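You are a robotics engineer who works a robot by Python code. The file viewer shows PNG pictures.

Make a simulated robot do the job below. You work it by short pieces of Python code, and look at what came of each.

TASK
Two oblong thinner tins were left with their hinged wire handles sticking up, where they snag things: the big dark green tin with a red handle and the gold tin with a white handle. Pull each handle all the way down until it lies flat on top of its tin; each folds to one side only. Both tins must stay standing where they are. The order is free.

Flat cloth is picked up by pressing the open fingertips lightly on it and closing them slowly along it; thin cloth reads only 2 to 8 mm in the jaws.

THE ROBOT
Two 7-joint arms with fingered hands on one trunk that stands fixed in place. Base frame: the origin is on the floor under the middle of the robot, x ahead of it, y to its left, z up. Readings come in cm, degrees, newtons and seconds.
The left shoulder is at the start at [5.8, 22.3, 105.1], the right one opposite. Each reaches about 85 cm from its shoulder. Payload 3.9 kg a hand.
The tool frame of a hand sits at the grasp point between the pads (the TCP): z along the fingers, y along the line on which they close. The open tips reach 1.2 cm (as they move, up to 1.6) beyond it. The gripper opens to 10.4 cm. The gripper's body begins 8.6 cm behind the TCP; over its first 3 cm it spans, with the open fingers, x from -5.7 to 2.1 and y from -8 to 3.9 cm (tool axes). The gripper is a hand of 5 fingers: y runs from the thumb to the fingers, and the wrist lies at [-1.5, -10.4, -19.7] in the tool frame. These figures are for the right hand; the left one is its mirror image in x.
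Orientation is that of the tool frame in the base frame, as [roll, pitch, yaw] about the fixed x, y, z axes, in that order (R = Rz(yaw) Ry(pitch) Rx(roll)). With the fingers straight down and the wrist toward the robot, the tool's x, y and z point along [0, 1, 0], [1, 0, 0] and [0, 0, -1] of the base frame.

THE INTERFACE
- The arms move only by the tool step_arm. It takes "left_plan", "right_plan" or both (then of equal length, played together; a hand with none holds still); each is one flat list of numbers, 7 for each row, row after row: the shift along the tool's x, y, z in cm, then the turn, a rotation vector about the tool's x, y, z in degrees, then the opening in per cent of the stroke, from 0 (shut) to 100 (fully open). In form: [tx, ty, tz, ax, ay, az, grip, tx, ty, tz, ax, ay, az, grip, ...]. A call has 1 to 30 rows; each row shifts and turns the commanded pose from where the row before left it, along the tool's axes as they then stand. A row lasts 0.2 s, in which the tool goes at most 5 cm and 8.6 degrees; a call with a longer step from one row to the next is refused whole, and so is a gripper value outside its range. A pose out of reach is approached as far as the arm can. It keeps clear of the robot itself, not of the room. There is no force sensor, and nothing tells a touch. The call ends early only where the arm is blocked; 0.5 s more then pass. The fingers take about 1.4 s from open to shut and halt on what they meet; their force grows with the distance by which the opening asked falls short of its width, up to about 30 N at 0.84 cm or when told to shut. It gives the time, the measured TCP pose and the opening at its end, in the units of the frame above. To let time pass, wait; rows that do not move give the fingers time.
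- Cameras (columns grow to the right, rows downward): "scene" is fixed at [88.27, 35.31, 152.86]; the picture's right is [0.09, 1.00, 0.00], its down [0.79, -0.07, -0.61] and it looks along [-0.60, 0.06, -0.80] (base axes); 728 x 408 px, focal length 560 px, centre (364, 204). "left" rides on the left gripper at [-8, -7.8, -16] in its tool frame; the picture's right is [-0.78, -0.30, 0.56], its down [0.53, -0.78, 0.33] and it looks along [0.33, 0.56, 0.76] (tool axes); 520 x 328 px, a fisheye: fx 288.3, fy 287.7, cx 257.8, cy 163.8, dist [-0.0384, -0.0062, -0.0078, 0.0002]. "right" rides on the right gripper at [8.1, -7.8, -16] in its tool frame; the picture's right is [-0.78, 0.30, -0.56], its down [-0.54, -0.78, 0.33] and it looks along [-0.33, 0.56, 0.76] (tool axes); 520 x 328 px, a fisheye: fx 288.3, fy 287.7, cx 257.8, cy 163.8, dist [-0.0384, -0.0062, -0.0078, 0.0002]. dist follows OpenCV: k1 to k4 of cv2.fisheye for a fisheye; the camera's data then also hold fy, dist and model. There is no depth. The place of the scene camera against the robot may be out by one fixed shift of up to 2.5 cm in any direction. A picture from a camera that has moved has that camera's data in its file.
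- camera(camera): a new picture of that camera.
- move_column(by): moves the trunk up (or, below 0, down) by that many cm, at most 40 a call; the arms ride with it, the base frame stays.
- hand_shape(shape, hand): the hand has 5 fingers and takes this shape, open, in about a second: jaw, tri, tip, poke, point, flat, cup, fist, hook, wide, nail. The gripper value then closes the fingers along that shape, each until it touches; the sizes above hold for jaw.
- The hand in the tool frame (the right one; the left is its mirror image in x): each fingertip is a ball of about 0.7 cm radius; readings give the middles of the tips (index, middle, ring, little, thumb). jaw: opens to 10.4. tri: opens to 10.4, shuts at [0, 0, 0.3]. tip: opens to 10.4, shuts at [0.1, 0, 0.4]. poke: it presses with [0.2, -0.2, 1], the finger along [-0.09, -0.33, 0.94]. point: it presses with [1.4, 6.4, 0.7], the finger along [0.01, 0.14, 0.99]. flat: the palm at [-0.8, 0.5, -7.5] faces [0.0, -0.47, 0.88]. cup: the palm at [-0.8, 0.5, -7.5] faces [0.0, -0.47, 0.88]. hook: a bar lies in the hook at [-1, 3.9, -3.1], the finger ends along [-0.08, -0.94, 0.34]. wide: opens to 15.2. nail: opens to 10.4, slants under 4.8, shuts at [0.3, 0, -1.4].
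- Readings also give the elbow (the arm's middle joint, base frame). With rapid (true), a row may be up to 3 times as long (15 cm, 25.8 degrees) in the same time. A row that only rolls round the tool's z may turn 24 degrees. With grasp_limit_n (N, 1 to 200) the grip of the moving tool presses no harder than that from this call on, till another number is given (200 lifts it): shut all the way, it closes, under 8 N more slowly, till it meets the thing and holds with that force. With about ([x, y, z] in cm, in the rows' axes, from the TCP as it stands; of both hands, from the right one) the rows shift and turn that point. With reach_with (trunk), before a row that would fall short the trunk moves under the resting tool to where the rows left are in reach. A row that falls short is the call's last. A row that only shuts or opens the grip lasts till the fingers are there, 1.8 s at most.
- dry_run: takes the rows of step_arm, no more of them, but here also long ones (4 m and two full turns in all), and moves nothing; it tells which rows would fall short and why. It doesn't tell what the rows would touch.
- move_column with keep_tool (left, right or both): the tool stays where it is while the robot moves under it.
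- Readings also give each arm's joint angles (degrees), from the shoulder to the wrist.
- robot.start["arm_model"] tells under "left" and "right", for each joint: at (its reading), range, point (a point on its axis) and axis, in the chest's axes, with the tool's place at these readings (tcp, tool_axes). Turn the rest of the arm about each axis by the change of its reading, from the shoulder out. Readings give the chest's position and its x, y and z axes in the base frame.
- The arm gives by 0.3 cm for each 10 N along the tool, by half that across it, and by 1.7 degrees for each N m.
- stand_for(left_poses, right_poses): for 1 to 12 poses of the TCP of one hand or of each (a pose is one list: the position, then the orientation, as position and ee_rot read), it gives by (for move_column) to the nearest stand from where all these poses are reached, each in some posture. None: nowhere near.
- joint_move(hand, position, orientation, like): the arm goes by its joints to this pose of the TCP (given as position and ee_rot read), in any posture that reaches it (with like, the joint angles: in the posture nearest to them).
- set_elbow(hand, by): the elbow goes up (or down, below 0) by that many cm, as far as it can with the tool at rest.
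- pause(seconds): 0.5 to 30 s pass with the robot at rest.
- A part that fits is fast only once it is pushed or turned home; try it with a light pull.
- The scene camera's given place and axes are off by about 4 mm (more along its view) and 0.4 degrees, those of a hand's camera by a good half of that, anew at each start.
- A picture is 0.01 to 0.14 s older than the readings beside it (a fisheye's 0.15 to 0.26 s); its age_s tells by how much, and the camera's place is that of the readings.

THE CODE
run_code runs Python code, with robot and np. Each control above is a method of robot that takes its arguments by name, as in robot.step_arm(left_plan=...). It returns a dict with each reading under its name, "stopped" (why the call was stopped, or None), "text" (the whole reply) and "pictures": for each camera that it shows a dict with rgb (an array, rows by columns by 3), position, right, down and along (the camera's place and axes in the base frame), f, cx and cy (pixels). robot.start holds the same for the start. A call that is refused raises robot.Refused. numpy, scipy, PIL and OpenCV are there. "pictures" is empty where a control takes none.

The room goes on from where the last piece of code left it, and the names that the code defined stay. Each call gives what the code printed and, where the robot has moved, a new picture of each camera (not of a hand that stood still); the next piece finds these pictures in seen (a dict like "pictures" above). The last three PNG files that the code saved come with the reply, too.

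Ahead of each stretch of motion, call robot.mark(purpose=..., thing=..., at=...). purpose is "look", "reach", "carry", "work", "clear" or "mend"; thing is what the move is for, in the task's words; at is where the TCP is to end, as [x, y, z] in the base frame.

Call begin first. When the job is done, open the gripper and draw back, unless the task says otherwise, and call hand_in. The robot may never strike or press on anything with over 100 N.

Request:
begin()

```text
The code runs in /workdir/runs/start0.
clock: 0.0
left_position: [40.82, 46.35, 101.83]
left_ee_rot: [-179.9, 0.0, 89.9]
left_gripper_width: 10.37
left_shape: jaw
left_fingertips: [[-0.59, 5.81, 0.35], [1.05, 5.96, 0.39], [2.77, 5.96, -0.03], [4.28, 5.75, -1.94], [0.0, -5.92, 0.22]]
left_joint angles: [23.2, 82.8, 26.1, 111.2, 84.6, -94.7, 17.9]
left_elbow: [8.31, 55.07, 102.18]
right_position: [56.86, 7.95, 95.2]
right_ee_rot: [-179.9, 0.0, 89.9]
right_gripper_width: 10.36
right_shape: jaw
right_fingertips: [[0.65, 5.77, 0.3], [-1.06, 5.95, 0.54], [-2.85, 5.82, -0.02], [-4.2, 5.7, -1.88], [0.06, -5.85, 0.21]]
right_joint angles: [114.2, 4.2, -90.8, 81.1, -111.8, 84.3, -101.7]
right_elbow: [37.25, -22.66, 113.16]
trunk travel left (down, up): [-17.5, 21.6]
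chest position: [1.98, 0.37, 105.63]
chest axes: [[0.9858, -0.0006, -0.1681], [0.0002, 1.0, -0.0025], [0.1681, 0.0024, 0.9858]]
at 0 s; pictures: scene, right, left
```

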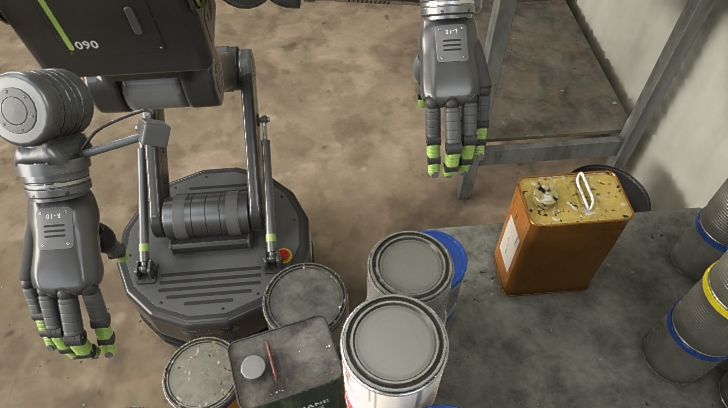

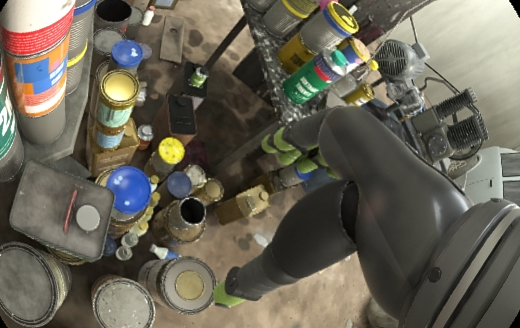

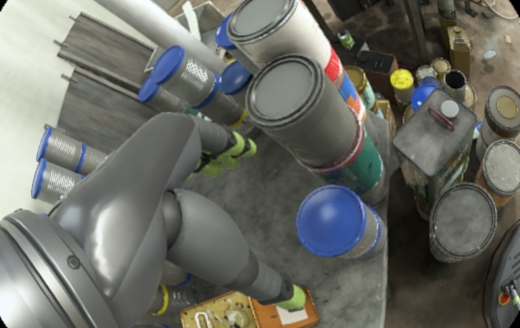

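```python
from PIL import Image
import cv2, json
S=robot.start
print(S.keys())
for k,p in S['pictures'].items():
    print(k,{a:(b if a!='rgb' else b.shape) for a,b in p.items()})
print(S['arm_model'])
def crop(p,box,s,name):
    im=Image.fromarray(p['rgb']).crop(box)
    im=im.resize((im.width*s,im.height*s),Image.LANCZOS); im.save(name)
crop(S['pictures']['scene'],(490,150,660,310),6,'a.png')
crop(S['pictures']['scene'],(210,290,370,408),7,'b.png')
crop(S['pictures']['right'],(0,140,140,280),7,'c.png')
```

```text
dict_keys(['stopped', 'text', 'clock', 'left_position', 'left_ee_rot', 'left_gripper_width', 'left_shape', 'left_fingertips', 'left_joint angles', 'left_elbow', 'right_position', 'right_ee_rot', 'right_gripper_width', 'right_shape', 'right_fingertips', 'right_joint angles', 'right_elbow', 'trunk travel left (down, up)', 'chest position', 'chest axes', 'pictures', 'arm_model'])
scene {'position': array([ 88.27,  35.31, 152.86]), 'right': array([0.0944, 0.9955, 0.    ]), 'down': array([ 0.7914, -0.075 , -0.6067]), 'along': array([-0.6039,  0.0573, -0.795 ]), 'f': 560.5, 'cx': 364.0, 'cy': 204.0, 'age_s': 0.02, 'rgb': (408, 728, 3)}
right {'position': array([ 49.14,  16.02, 111.35]), 'right': array([ 0.296 , -0.7762,  0.5565]), 'down': array([-0.7775, -0.5343, -0.3316]), 'along': array([ 0.5547, -0.3346, -0.7618]), 'f': 288.3, 'cx': 257.8, 'cy': 163.8, 'fy': 287.7, 'dist': array([-0.0384, -0.0062, -0.0078,  0.0002]), 'model': 'fisheye', 'age_s': 0.205, 'rgb': (328, 520, 3)}
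left {'position': array([ 33.11,  38.36, 117.77]), 'right': array([-0.2975, -0.7765, -0.5556]), 'down': array([-0.7775,  0.5347, -0.3311]), 'along': array([ 0.5541,  0.3335, -0.7627]), 'f': 288.3, 'cx': 257.8, 'cy': 163.8, 'fy': 287.7, 'dist': array([-0.0384, -0.0062, -0.0078,  0.0002]), 'model': 'fisheye', 'age_s': 0.249, 'rgb': (328, 520, 3)}
{'left': {'at': [23.16, 82.79, 26.09, 111.22, 84.65, -94.7, 17.91], 'range': [[-66.0, 170.0], [-23.0, 147.0], [-147.0, 147.0], [2.0, 144.0], [-164.0, 164.0], [-115.0, 115.0], [-172.0, 172.0]], 'point': [[3.82, 15.1, 0.08], [3.82, 22.05, 0.1], [4.3, 31.8, -1.01], [6.74, 54.66, -2.09], [13.02, 53.56, 5.45], [25.17, 47.21, 20.78], [29.17, 47.22, 17.01]], 'axis': [[0.0004, -1.0, -0.0024], [0.9188, -0.0006, 0.3947], [-0.0491, -0.9924, 0.1129], [0.7558, -0.1109, -0.6453], [-0.5909, 0.3091, -0.7452], [-0.2104, -0.9508, -0.2276], [-0.7278, -0.0031, 0.6858]], 'slides': [False, False, False, False, False, False, False], 'tcp': [38.79, 45.78, 3.09], 'tool_axes': [[-0.0005, 1.0, 0.004], [0.9857, -0.0002, 0.1685], [0.1685, 0.004, -0.9857]]}, 'right': {'at': [114.19, 4.21, -90.81, 81.14, -111.8, 84.26, -101.71], 'range': [[-66.0, 170.0], [-23.0, 147.0], [-147.0, 147.0], [2.0, 144.0], [-164.0, 164.0], [-115.0, 115.0], [-172.0, 172.0]], 'point': [[3.84, -15.61, 0.0], [3.84, -22.56, -0.01], [12.77, -23.29, 4.02], [33.77, -23.0, 13.45], [37.59, -14.03, 15.06], [41.94, 6.0, 16.76], [45.94, 6.01, 12.98]], 'axis': [[0.0004, -1.0, -0.0024], [0.4111, 0.0024, -0.9116], [0.9091, -0.0741, 0.4098], [-0.4101, 0.0118, 0.9119], [0.2116, 0.9739, 0.0826], [-0.6714, 0.2063, -0.7118], [0.7278, 0.0026, -0.6857]], 'slides': [False, False, False, False, False, False, False], 'tcp': [55.56, 7.57, -0.92], 'tool_axes': [[0.0003, 1.0, 0.0042], [0.9857, -0.001, 0.1686], [0.1686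, 0.0041, -0.9857]]}}
at 0 s; pictures: a.png, b.png, c.png
```

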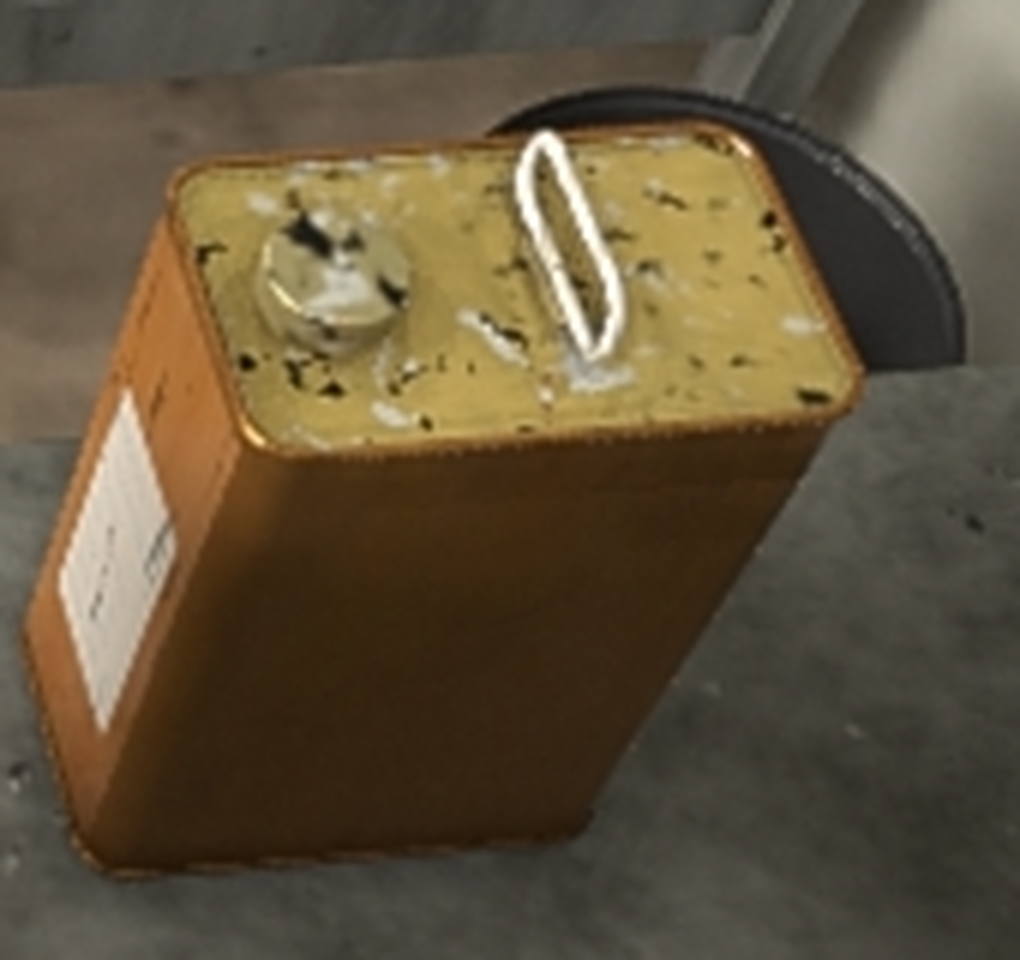

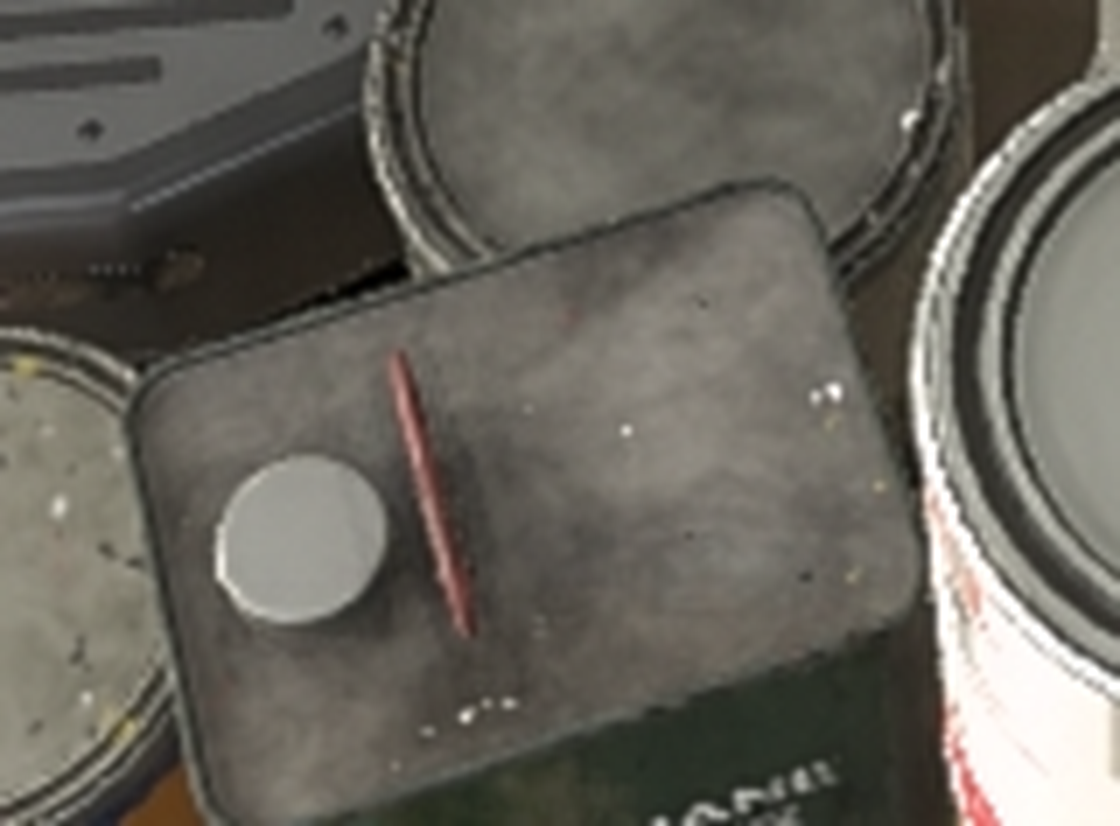

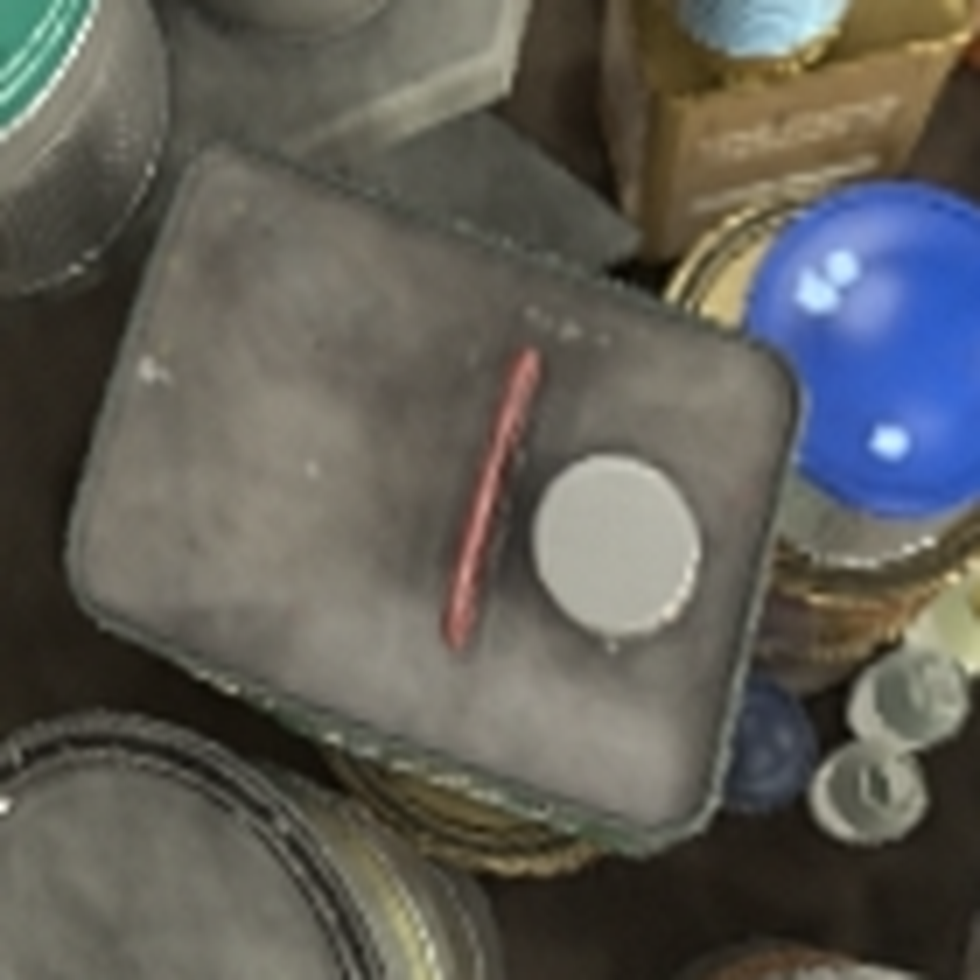

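```python
crop(S['pictures']['left'],(385,80,485,190),9,'a.png')
crop(S['pictures']['left'],(170,268,330,328),7,'b.png')
crop(S['pictures']['scene'],(0,0,728,408),2,'c.png')
```

```text
at 0 s; pictures: a.png, b.png, c.png
```

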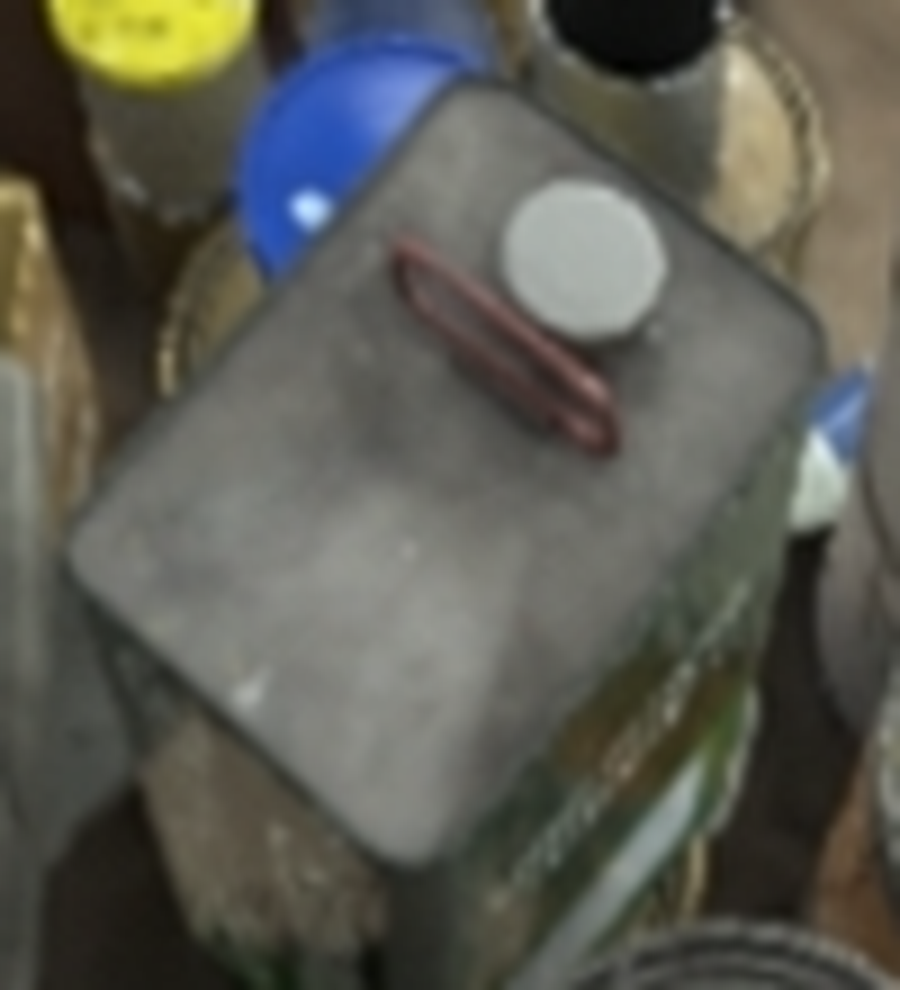

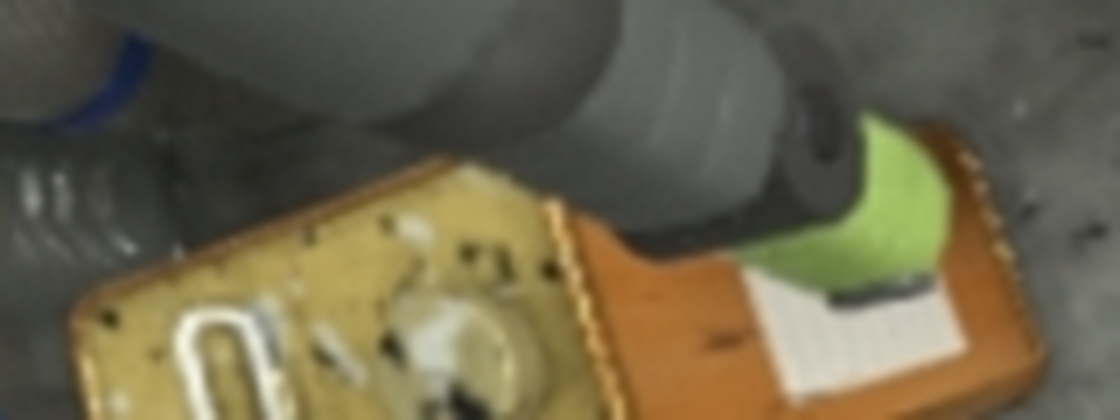

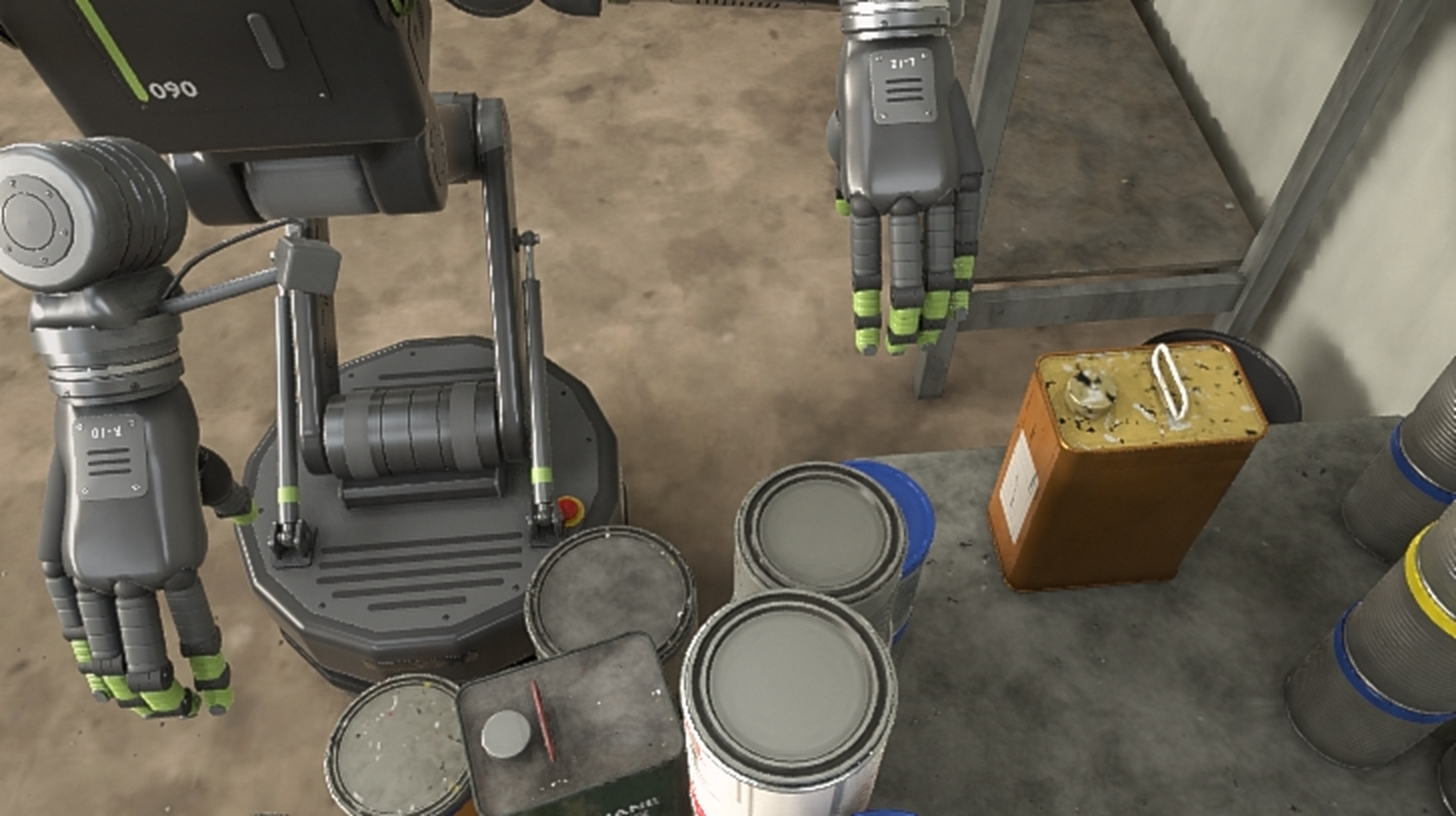

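```python
from scipy.spatial.transform import Rotation as Rot
from scipy.optimize import least_squares
np.set_printoptions(precision=2,suppress=True,linewidth=150)
def ray(p,u,v):
    if p.get('model')=='fisheye':
        x=(u-p['cx'])/p['f']; y=(v-p['cy'])/p['fy']; rd=np.hypot(x,y); th=rd; k=p['dist']
        for _ in range(30):
            th=rd/(1+k[0]*th**2+k[1]*th**4+k[2]*th**6+k[3]*th**8)
        s=np.sin(th)/max(rd,1e-9)
        d=p['right']*x*s+p['down']*y*s+p['along']*np.cos(th)
    else:
        d=p['right']*(u-p['cx'])/p['f']+p['down']*(v-p['cy'])/p['f']+p['along']
    return np.array(p['position'],float),d/np.linalg.norm(d)
def proj(p,P):
    P=np.atleast_2d(P)-p['position']
    x=P@p['right'];y=P@p['down'];z=P@p['along']
    if p.get('model')=='fisheye':
        r=np.hypot(x,y);th=np.arctan2(r,z);k=p['dist']
        rd=th*(1+k[0]*th**2+k[1]*th**4+k[2]*th**6+k[3]*th**8)
        return np.c_[p['cx']+p['f']*rd*x/r,p['cy']+p['fy']*rd*y/r]
    return np.c_[p['cx']+p['f']*x/z,p['cy']+p['f']*y/z]
def tri(rs):
    A=np.zeros((3,3));b=np.zeros(3)
    for o,d in rs:
        M=np.eye(3)-np.outer(d,d);A+=M;b+=M@o
    X=np.linalg.solve(A,b)
    return X,np.array([np.linalg.norm(np.cross(X-o,d)) for o,d in rs])
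def onz(r,z):
    o,d=r;return o+d*(z-o[2])/d[2]
P0=S['pictures'];sc,rc,lc=P0['scene'],P0['right'],P0['left']
sg=lambda x,y:ray(sc,210+x/7,290+y/7)
rg=lambda x,y:ray(rc,x/7-.5,140+y/7-.5)
lg=lambda x,y:ray(lc,385+x/9-.5,80+y/9-.5)
so=lambda x,y:ray(sc,490+x/6,150+y/6)
lo=lambda x,y:ray(lc,170+x/7-.5,268+y/7-.5)
F={'cap':((302,540),(616,546),(584,259)),'dot':((627,430),(311,467),(408,547)),'splat':((828,392),(150,371),(250,692)),
'h_near':((398,352),(455,650),(612,440)),'h_far':((468,636),(532,348),(400,245))}
for k,(a,b,c) in F.items():
    print(k,'all',*tri([sg(*a),rg(*b),lg(*c)]),'hands',*tri([rg(*b),lg(*c)]),'sr',*tri([sg(*a),rg(*b)]))
G={'cap':((335,275),(455,362)),'blk':((812,397),(108,320)),'wh':((392,412),(415,230)),'blk2':((246,360),(548,270)),'blk3':((503,330),(328,357))}
for k,(a,b) in G.items(): print(k,*tri([so(*a),lo(*b)]))
# fingertips check
for h in ('left','right'):
    R=Rot.from_euler('xyz',S[h+'_ee_rot'],degrees=True).as_matrix()
    T=np.array(S[h+'_fingertips'])@R.T+S[h+'_position']
    print(h,proj(sc,T)*2)
```

```text
cap all [54.69 20.05 68.64] [1.33 1.18 0.38] hands [55.48 19.12 66.69] [0.2 0.2] sr [54.85 20.21 68.83] [1.24 1.24]
dot all [52.35 27.1  67.15] [1.42 1.16 0.42] hands [53.   26.42 65.48] [0.2 0.2] sr [52.41 27.32 66.94] [1.28 1.28]
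splat all [51.8  31.76 66.83] [1.41 1.1  0.44] hands [52.4  31.22 65.38] [0.17 0.17] sr [51.78 32.04 66.42] [1.24 1.24]
h_near all [50.82 22.19 69.02] [1.38 1.3  0.16] hands [51.58 21.32 66.76] [0.03 0.03] sr [50.88 22.26 69.03] [1.34 1.34]
h_far all [57.26 23.63 69.  ] [1.43 1.04 0.57] hands [57.87 22.82 67.81] [0.25 0.25] sr [57.38 23.9  68.77] [1.21 1.21]
cap [36.93 68.04 82.62] [1.28 1.28]
blk [40.99 80.21 81.13] [1.13 1.13]
wh [40.48 68.9  81.38] [1.18 1.18]
blk2 [38.46 65.55 81.45] [1.17 1.17]
blk3 [38.18 72.69 81.31] [1.18 1.18]
left [[836.76 364.91]
 [864.41 365.31]
 [893.82 358.73]
 [922.71 333.05]
 [818.81 225.55]]
right [[186.16 723.23]
 [154.55 731.03]
 [116.27 727.73]
 [ 74.48 714.26]
 [214.12 536.33]]
at 0 s; pictures: none, as the robot has not moved
```

```python
crop(sc,(405,85,505,190),9,'a.png')
crop(sc,(20,230,140,370),7,'b.png')
```

```text
at 0 s; pictures: a.png, b.png
```

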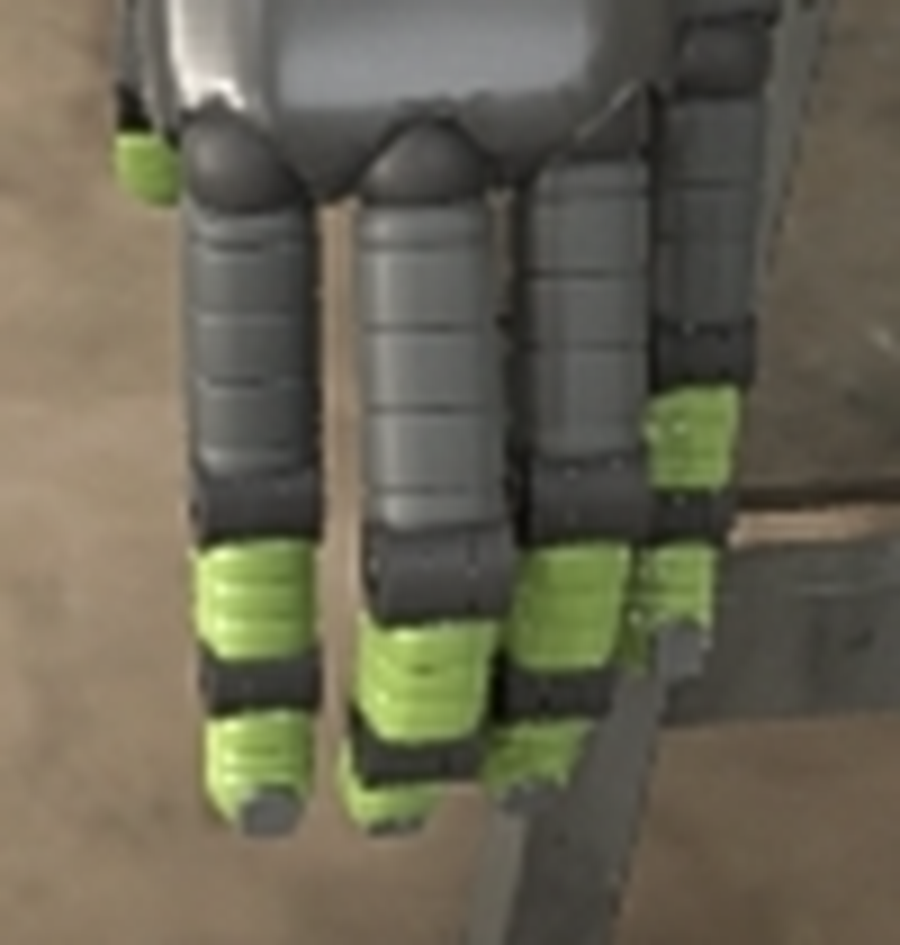

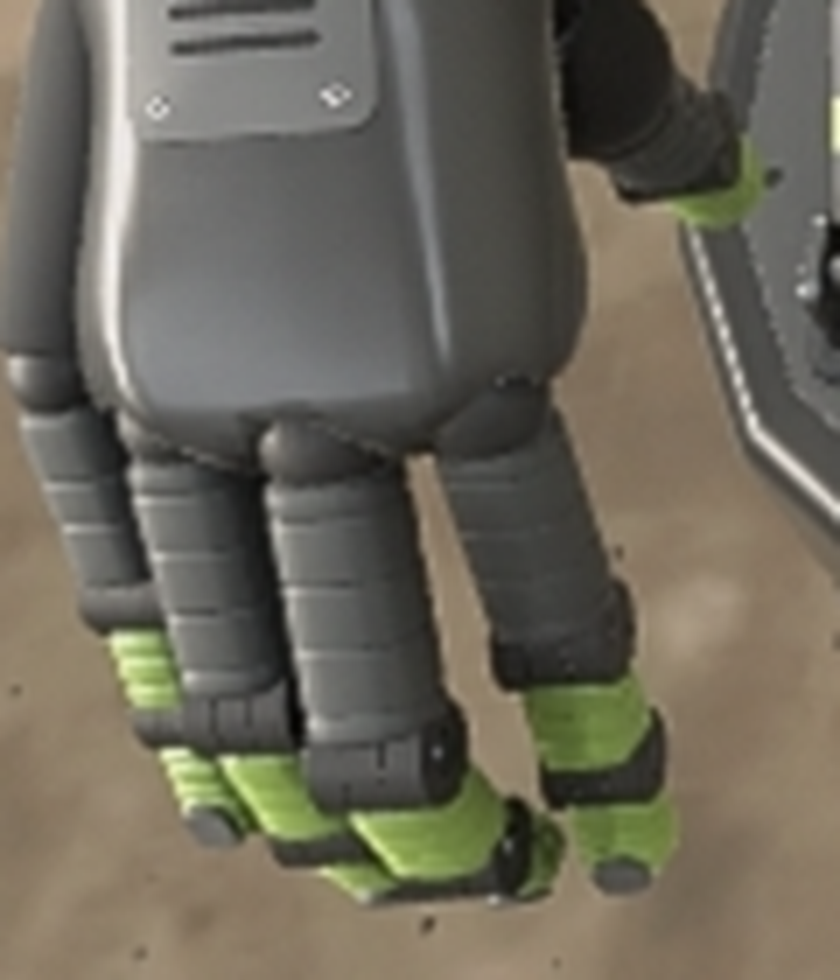

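```python
def tips(rd,h):
    R=Rot.from_euler('xyz',rd[h+'_ee_rot'],degrees=True).as_matrix()
    return np.array(rd[h+'_fingertips'])@R.T+rd[h+'_position']
TL,TR=tips(S,'left'),tips(S,'right')
obs=[(TL[0],(405+258/9,85+782/9)),(TL[1],(405+390/9,85+783/9)),(TL[4],(405+165/9,85+155/9)),(TR[0],(20+622/7,230+835/7)),(TR[4],(20+715/7,230+175/7))]
def adj(p,sh,rv):
    q=dict(p);R=Rot.from_rotvec(np.radians(rv)).as_matrix()
    q['position']=p['position']+sh
    for k in('right','down','along'):q[k]=R@p[k]
    return q
pts=[]
for k in('cap','dot','splat'):
    a,b,c=F[k];pts.append({'s':(210+a[0]/7,290+a[1]/7),'r':(b[0]/7-.5,140+b[1]/7-.5),'l':(385+c[0]/9-.5,80+c[1]/9-.5)})
for k,(a,b) in G.items(): pts.append({'s':(490+a[0]/6,150+a[1]/6),'l':(170+b[0]/7-.5,268+b[1]/7-.5)})
def cams(x): return {'s':adj(sc,x[0:3],x[3:6]),'r':adj(rc,x[6:9],x[9:12]),'l':adj(lc,x[12:15],x[15:18])}
def res(x):
    C=cams(x);r=[x[0:3]/2,x[3:6]/.3,x[6:9]/.2,x[9:12]/.2,x[12:15]/.2,x[15:18]/.2]
    for P,uv in obs:r.append((proj(C['s'],P)[0]-uv)/1.2)
    for o in pts:
        X,_=tri([ray(C[k],*uv) for k,uv in o.items()])
        for k,uv in o.items(): r.append((proj(C[k],X)[0]-uv)/.5)
    return np.concatenate(r)
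fit=least_squares(res,np.zeros(18));print(fit.x,fit.fun)
X0=fit.x;C=cams(X0);sc2,rc2,lc2=C['s'],C['r'],C['l']
for o in pts:print(*tri([ray(C[k],*uv) for k,uv in o.items()]))
sg=lambda x,y:ray(sc2,210+x/7,290+y/7)
rg=lambda x,y:ray(rc2,x/7-.5,140+y/7-.5)
lg=lambda x,y:ray(lc2,385+x/9-.5,80+y/9-.5)
so=lambda x,y:ray(sc2,490+x/6,150+y/6)
lo=lambda x,y:ray(lc2,170+x/7-.5,268+y/7-.5)
```

```text
[ 0.56 -1.7  -0.77 -0.03 -0.26  0.24 -0.2   0.1  -0.05  0.06  0.16  0.03  0.05  0.03  0.16  0.01 -0.08  0.02] [ 0.28 -0.85 -0.39 -0.1  -0.86  0.79 -1.    0.48 -0.23  0.31  0.79  0.13  0.26  0.14  0.79  0.07 -0.38  0.1   0.26 -0.52 -0.41 -0.41  0.47 -0.07
  0.31 -0.57 -0.27  0.97 -0.66  0.23 -0.36  0.16 -0.29  0.1  -0.06  0.24 -0.12  0.21 -0.07 -0.04  0.87 -0.05  0.31 -0.01  0.49 -0.18 -0.85  0.8
 -0.91  0.55  0.25 -0.11  0.21 -0.12  0.1   0.07  0.07 -0.03  0.37 -0.12  0.36 -0.18  0.07  0.08  0.05 -0.02]
[55.18 19.33 67.48] [0.06 0.03 0.04]
[52.75 26.5  66.22] [0.01 0.02 0.01]
[52.17 31.2  66.07] [0.07 0.02 0.05]
[37.33 67.   82.29] [0.08 0.08]
[41.37 78.97 81.  ] [0.03 0.03]
[40.87 67.9  81.01] [0.01 0.01]
[38.86 64.61 81.  ] [0.03 0.03]
[38.58 71.57 81.08] [0.01 0.01]
at 0 s; pictures: none, as the robot has not moved
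```

```python
zg,zo=66.15,81.0
print('green corners (scene)');
for q in[(115,375),(790,168),(935,610),(215,850)]:print(onz(sg(*q),zg))
print('green corners (right)')
for q in[(205,130),(815,358),(690,865),(55,600)]:print(onz(rg(*q),zg))
print('gold corners')
for q in[(160,168),(738,120),(875,408),(255,460)]:print(onz(so(*q),zo))
print('green handle: top bar ends');
print(tri([sg(398,360),rg(457,640),lg(608,405)]),tri([sg(455,575),rg(530,358),lg(405,247)]))
print('left cam bottom bar',[onz(lg(*q),zg+.3) for q in[(410,295),(590,448)]])
print('scene bottom far',onz(sg(466,628),zg+.3))
print('gold handle bottom',[onz(so(*q),zo+.3) for q in[(521,190),(590,355)]],onz(lo(262,335),zo+.3),onz(lo(280,415),zo+.3))
print('gold handle top far',tri([so(618,290),lo(183,345)]),tri([so(612,340),lo(215,316)]))
s1=lambda x,y:ray(sc2,x/2,y/2)
l1=lambda x,y:ray(lc2,x,y)
r1=lambda x,y:ray(rc2,x,y)
print('grey can',tri([s1(821,531),l1(283,90)]))
print('white can',tri([s1(790,683),l1(260,15)]))
print('near can',tri([s1(610,596),l1(463,222),r1(22,285)]))
print('right can',tri([s1(402,748),l1(503,166),r1(123,306)]))
print('blue',tri([s1(868,520),l1(331,221)]))
crop(lc,(200,0,420,270),4,'a.png')
crop(rc,(0,0,260,328),3,'b.png')
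```

```text
green corners (scene)
[50.31 14.75 66.15]
[46.5  30.53 66.15]
[57.53 33.24 66.15]
[61.36 17.5  66.15]
green corners (right)
[57.46 33.28 66.15]
[61.67 17.52 66.15]
[50.06 14.77 66.15]
[46.37 30.67 66.15]
gold corners
[32.24 63.99 81.  ]
[31.99 80.41 81.  ]
[41.88 80.44 81.  ]
[42.03 63.94 81.  ]
green handle: top bar ends
(array([51.57, 21.47, 68.55]), array([0.14, 0.24, 0.17])) (array([57.1 , 22.96, 69.23]), array([0.15, 0.23, 0.13]))
left cam bottom bar [array([57.39, 22.88, 66.45]), array([52.02, 21.73, 66.45])]
scene bottom far [57.11 22.89 66.45]
gold handle bottom [array([34.13, 73.44, 81.3 ]), array([39.74, 73.46, 81.3 ])] [39.61 73.3  81.3 ] [37.48 73.47 81.3 ]
gold handle top far (array([39.53, 73.46, 83.84]), array([0.03, 0.03])) (array([40.21, 73.46, 82.57]), array([0.01, 0.01]))
grey can (array([55.75, 42.11, 95.61]), array([0.07, 0.07]))
white can (array([66.29, 38.9 , 98.87]), array([0.12, 0.12]))
near can (array([37.02, 26.89, 53.84]), array([0.29, 0.32, 0.3 ]))
right can (array([43.6 ,  3.74, 36.52]), array([0.45, 0.42, 0.14]))
blue (array([45.63, 47.99, 79.34]), array([0.16, 0.16]))
at 0 s; pictures: a.png, b.png
```

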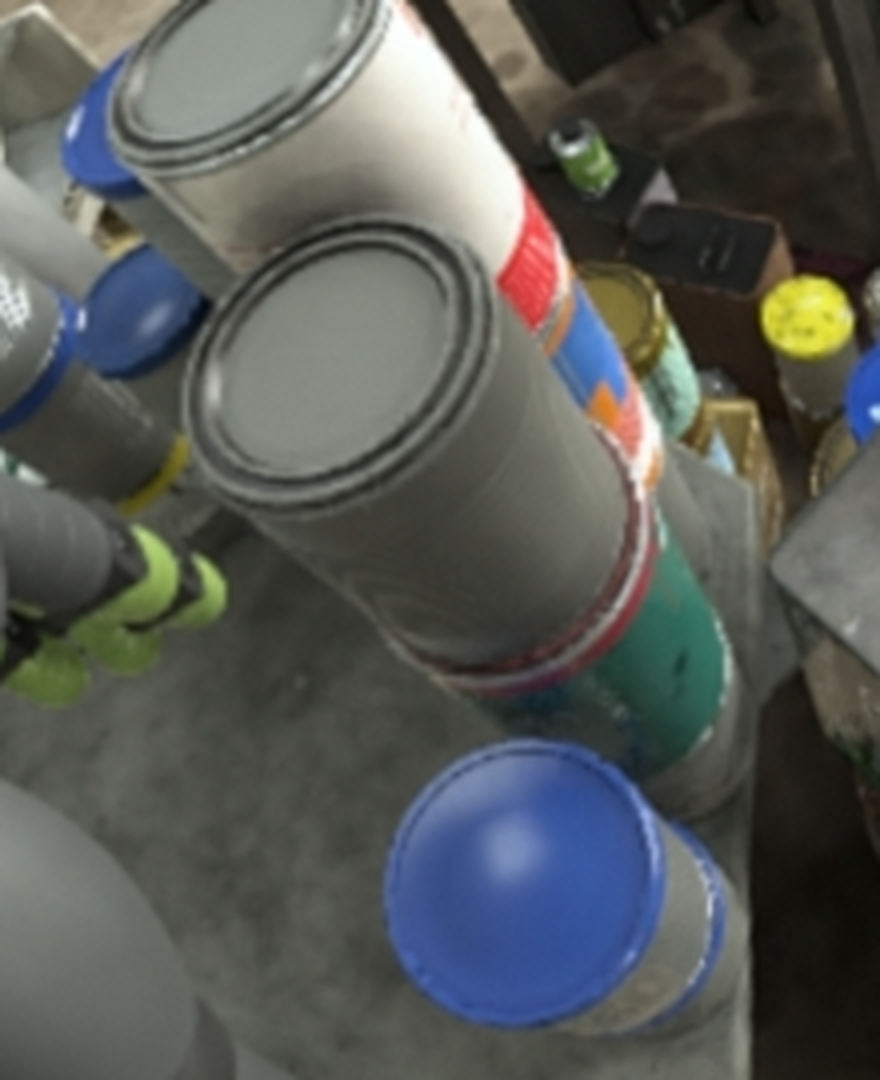

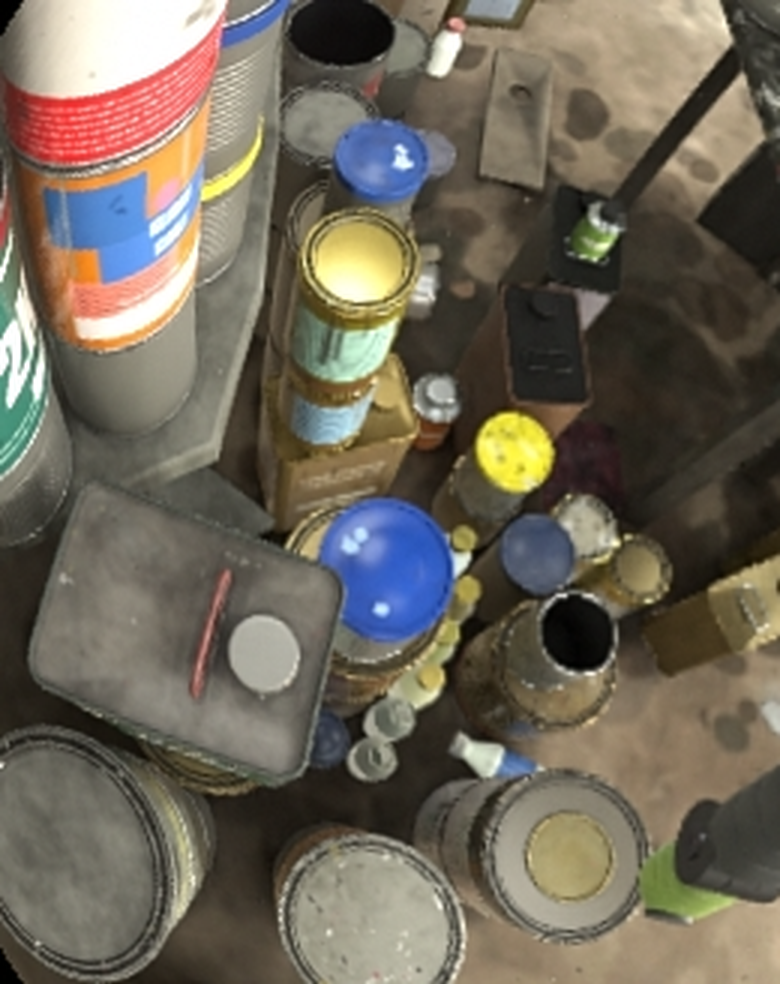

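```python
def RR(e): return Rot.from_euler('xyz',e,degrees=True)
Rdown=Rot.from_matrix(np.array([[0,1,0],[1,0,0],[0,0,-1]],float).T)
def ori(yaw=0,fwd=0,side=0):
    # fwd: fingers tilt away from wrist; side: fingers tilt toward tool +x
    return Rot.from_euler('z',yaw,degrees=True)*Rdown*Rot.from_euler('x',-fwd,degrees=True)*Rot.from_euler('y',side,degrees=True)
def rows(p0,R0,poses,grip=100):
    out=[];p,R=np.array(p0,float),R0
    for q,Q in poses:
        out+=list(R.inv().apply(q-p))+list((R.inv()*Q).as_rotvec(degrees=True))+[grip]
        p,R=q,Q
    return [float(v) for v in out]
def pose(rd,h): return np.array(rd[h+'_position'],float),RR(rd[h+'_ee_rot'])
st=S
print(ori(0,20).as_matrix())
for yaw,fwd in[(14,0),(14,10),(14,20),(30,10),(45,10)]:
    Q=ori(yaw,fwd);tp=np.array([.2,-.2,1])
    ps=[(np.array(t)-Q.apply(tp),Q) for t in[(54.9,20.5,75),(54.8,20.8,68.8),(53.7,25.2,66.6),(53.7,25.2,80)]]
    r=robot.dry_run(right_plan=rows(*pose(st,'right'),ps));print('R',yaw,fwd,r['text'])
for yaw,fwd in[(0,0),(0,10),(20,10),(45,10)]:
    Q=ori(yaw,fwd);tp=np.array([-.2,-.2,1])
    ps=[(np.array(t)-Q.apply(tp),Q) for t in[(37,75,90),(37,75,83.5),(37,70.6,81.4),(37,70.6,92)]]
    r=robot.dry_run(left_plan=rows(*pose(st,'left'),ps));print('L',yaw,fwd,r['text'])
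```

```text
[[ 0.    0.94  0.34]
 [ 1.    0.    0.  ]
 [ 0.    0.34 -0.94]]
R 14 0 right hand would fall short: row 3, 4 (row 3: joint 2 at its end (1 is at the shoulder); short by 1.1 cm and 0.0 degrees; another posture of the arm reaches the last pose; with reach_with the robot looks for a place from which the rows are in reach)
right fingertips at the last pose, as now bent (base frame): [[59.2, 27.0, 80.9], [59.7, 25.4, 80.8], [60.1, 23.8, 81.2], [60.3, 22.3, 83.1], [48.0, 23.6, 81.0]]
R 14 10 every row is in reach
right fingertips at the last pose, as now bent (base frame): [[59.0, 27.0, 81.9], [59.5, 25.4, 81.8], [59.9, 23.7, 82.2], [59.7, 22.1, 84.1], [48.0, 23.6, 80.0]]
R 14 20 every row is in reach
right fingertips at the last pose, as now bent (base frame): [[58.6, 26.9, 82.9], [59.2, 25.3, 82.8], [59.5, 23.6, 83.2], [59.0, 21.9, 84.9], [48.1, 23.6, 78.9]]
R 30 10 every row is in reach
right fingertips at the last pose, as now bent (base frame): [[58.3, 28.4, 81.9], [59.3, 27.0, 81.8], [60.1, 25.5, 82.2], [60.4, 24.0, 84.1], [48.6, 22.1, 80.0]]
R 45 10 every row is in reach
right fingertips at the last pose, as now bent (base frame): [[57.3, 29.6, 81.9], [58.6, 28.4, 81.8], [59.8, 27.2, 82.2], [60.4, 25.8, 84.1], [49.6, 21.0, 80.0]]
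L 0 0 every row is in reach
left fingertips at the last pose, as now bent (base frame): [[43.0, 70.0, 92.9], [43.1, 71.7, 92.8], [43.2, 73.4, 93.2], [42.9, 74.9, 95.1], [31.3, 70.6, 93.0]]
L 0 10 every row is in reach
left fingertips at the last pose, as now bent (base frame): [[42.7, 70.0, 93.9], [42.9, 71.7, 93.8], [42.9, 73.4, 94.2], [42.3, 74.9, 96.1], [31.2, 70.6, 92.0]]
L 20 10 every row is in reach
left fingertips at the last pose, as now bent (base frame): [[42.5, 72.0, 93.9], [42.0, 73.7, 93.8], [41.5, 75.3, 94.2], [40.4, 76.5, 96.1], [31.5, 68.6, 92.0]]
L 45 10 every row is in reach
left fingertips at the last pose, as now bent (base frame): [[41.3, 74.2, 93.9], [40.2, 75.5, 93.8], [39.0, 76.7, 94.2], [37.5, 77.4, 96.0], [32.8, 66.5, 92.0]]
at 0 s; pictures: scene
```

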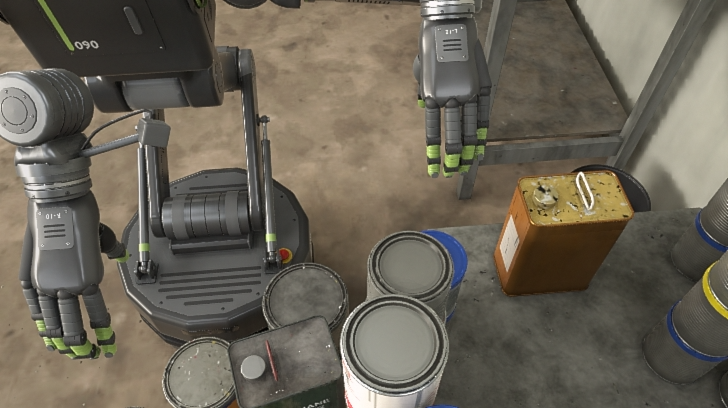

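```python
robot.mark(purpose='reach',thing='red handle of the dark green tin',at=[54.6,20.4,73.5])
st=robot.hand_shape(shape='poke',hand='right');print(st['text'])
```

```text
clock: 1.6
left_position: [40.81, 46.37, 101.88]
left_ee_rot: [-179.9, 0.1, 89.9]
left_gripper_width: 10.37
left_shape: jaw
left_fingertips: [[-0.59, 5.81, 0.35], [1.05, 5.96, 0.39], [2.77, 5.96, -0.03], [4.28, 5.75, -1.94], [0.0, -5.92, 0.22]]
left_joint angles: [23.2, 82.9, 26.0, 111.1, 84.8, -94.7, 17.9]
left_elbow: [8.66, 54.87, 102.37]
right_position: [56.85, 7.97, 95.18]
right_ee_rot: [-179.9, 0.1, 89.9]
right_gripper_width: 0.01
right_shape: poke
right_fingertips: [[0.18, 0.72, 0.52], [-0.95, -0.28, -4.51], [-2.48, -0.69, -4.93], [-3.75, -0.84, -5.56], [1.1, 0.07, -3.8]]
right_joint angles: [114.2, 4.2, -90.8, 81.1, -111.8, 84.3, -101.7]
right_elbow: [37.25, -22.66, 113.16]
trunk travel left (down, up): [-17.5, 21.6]
chest position: [1.99, 0.37, 105.63]
chest axes: [[0.9858, -0.0004, -0.168], [0.0, 1.0, -0.0025], [0.168, 0.0024, 0.9858]]
at 2 s; pictures: scene, right
```

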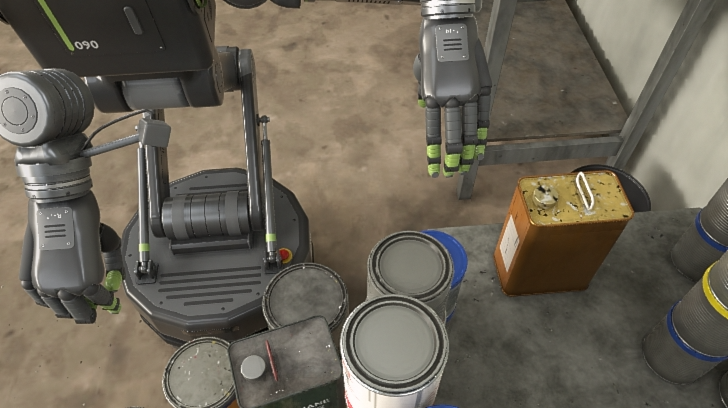

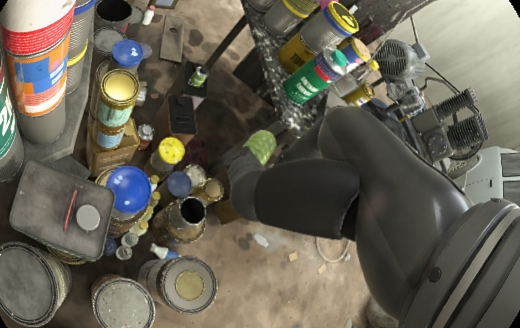

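```python
from scipy.spatial.transform import Slerp
def glide(p0,R0,p1,R1,n,via=None):
    sl=Slerp([0,1],Rot.concatenate([R0,R1]));out=[]
    for i in range(1,n+1):
        t=i/n;s=.5*t+.5*(3*t*t-2*t**3)
        p=p0+(p1-p0)*s if via is None else (1-s)**2*p0+2*s*(1-s)*np.array(via)+s*s*p1
        out.append((p,sl(s)))
    return out
bR=np.array(st['right_fingertips'][0])
Qg=ori(14,10)
tgt=np.array([54.75,20.8,73.5])-Qg.apply(bR)
p0,R0=pose(st,'right')
plan=rows(p0,R0,glide(p0,R0,tgt,Qg,10,via=[55,19,86]))
print(robot.dry_run(right_plan=plan)['text'])
robot.mark(purpose='reach',thing='red handle of the dark green tin',at=[float(v) for v in tgt])
st=robot.step_arm(right_plan=plan);print(st['text']);print(tgt,tips(st,'right'))
```

```text
every row is in reach
right fingertips at the last pose, as now bent (base frame): [[54.6, 20.8, 73.7], [53.0, 19.3, 78.5], [52.9, 17.6, 78.9], [52.9, 16.3, 79.5], [53.0, 21.4, 77.8]]
clock: 4.9
left_position: [40.8, 46.38, 101.83]
left_ee_rot: [-179.9, 0.1, 89.9]
left_gripper_width: 10.37
left_shape: jaw
left_fingertips: [[-0.59, 5.81, 0.35], [1.05, 5.96, 0.39], [2.77, 5.96, -0.03], [4.28, 5.75, -1.94], [0.0, -5.92, 0.22]]
left_joint angles: [23.1, 82.9, 25.9, 111.2, 84.7, -94.6, 18.0]
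left_elbow: [8.66, 54.87, 102.37]
right_position: [53.86, 20.45, 74.1]
right_ee_rot: [170.1, -0.1, 103.9]
right_gripper_width: 0.01
right_shape: poke
right_fingertips: [[0.32, -0.01, 0.31], [-0.92, -0.38, -4.73], [-2.47, -0.66, -5.62], [-3.71, -0.87, -6.17], [0.62, -0.36, -4.09]]
right_joint angles: [84.6, -10.7, -97.0, 72.7, -150.1, 70.7, -96.6]
right_elbow: [36.4, -14.28, 96.61]
right joints allow a turn about the tool's z of: [30.0, -50.0]
trunk travel left (down, up): [-17.5, 21.6]
chest position: [1.95, 0.42, 105.68]
chest axes: [[0.9859, -0.0005, -0.1672], [0.0, 1.0, -0.003], [0.1672, 0.0029, 0.9859]]
[54.02 20.43 73.89] [[53.83 20.77 73.79]
 [52.93 19.26 78.69]
 [52.89 17.65 79.52]
 [52.89 16.38 80.02]
 [52.69 20.79 78.07]]
at 5 s; pictures: scene, right
```

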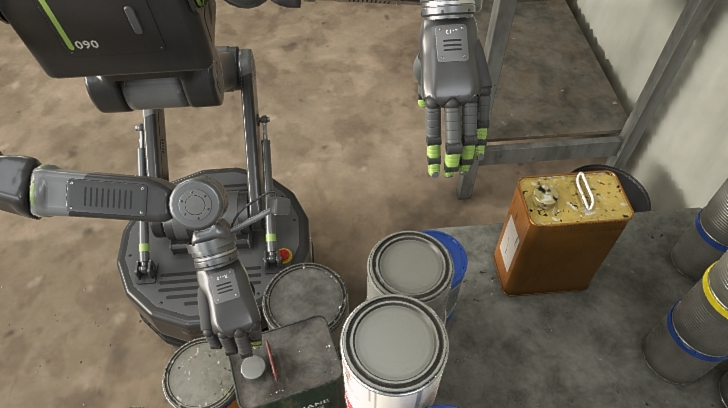

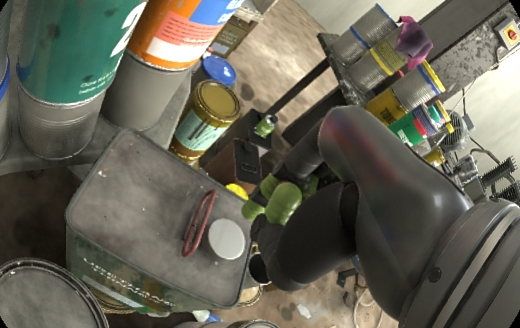

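```python
r_a=seen['right'];s_a=seen['scene']
crop(r_a,(160,170,290,280),8,'a.png')
crop(s_a,(210,290,370,408),7,'b.png')
print(proj(r_a,tips(st,'right')[0]), proj(adj(s_a,X0[:3],X0[3:6]),tips(st,'right')[0]))
```

```text
[[244.2  217.62]] [[256.11 341.66]]
at 5 s; pictures: a.png, b.png
```

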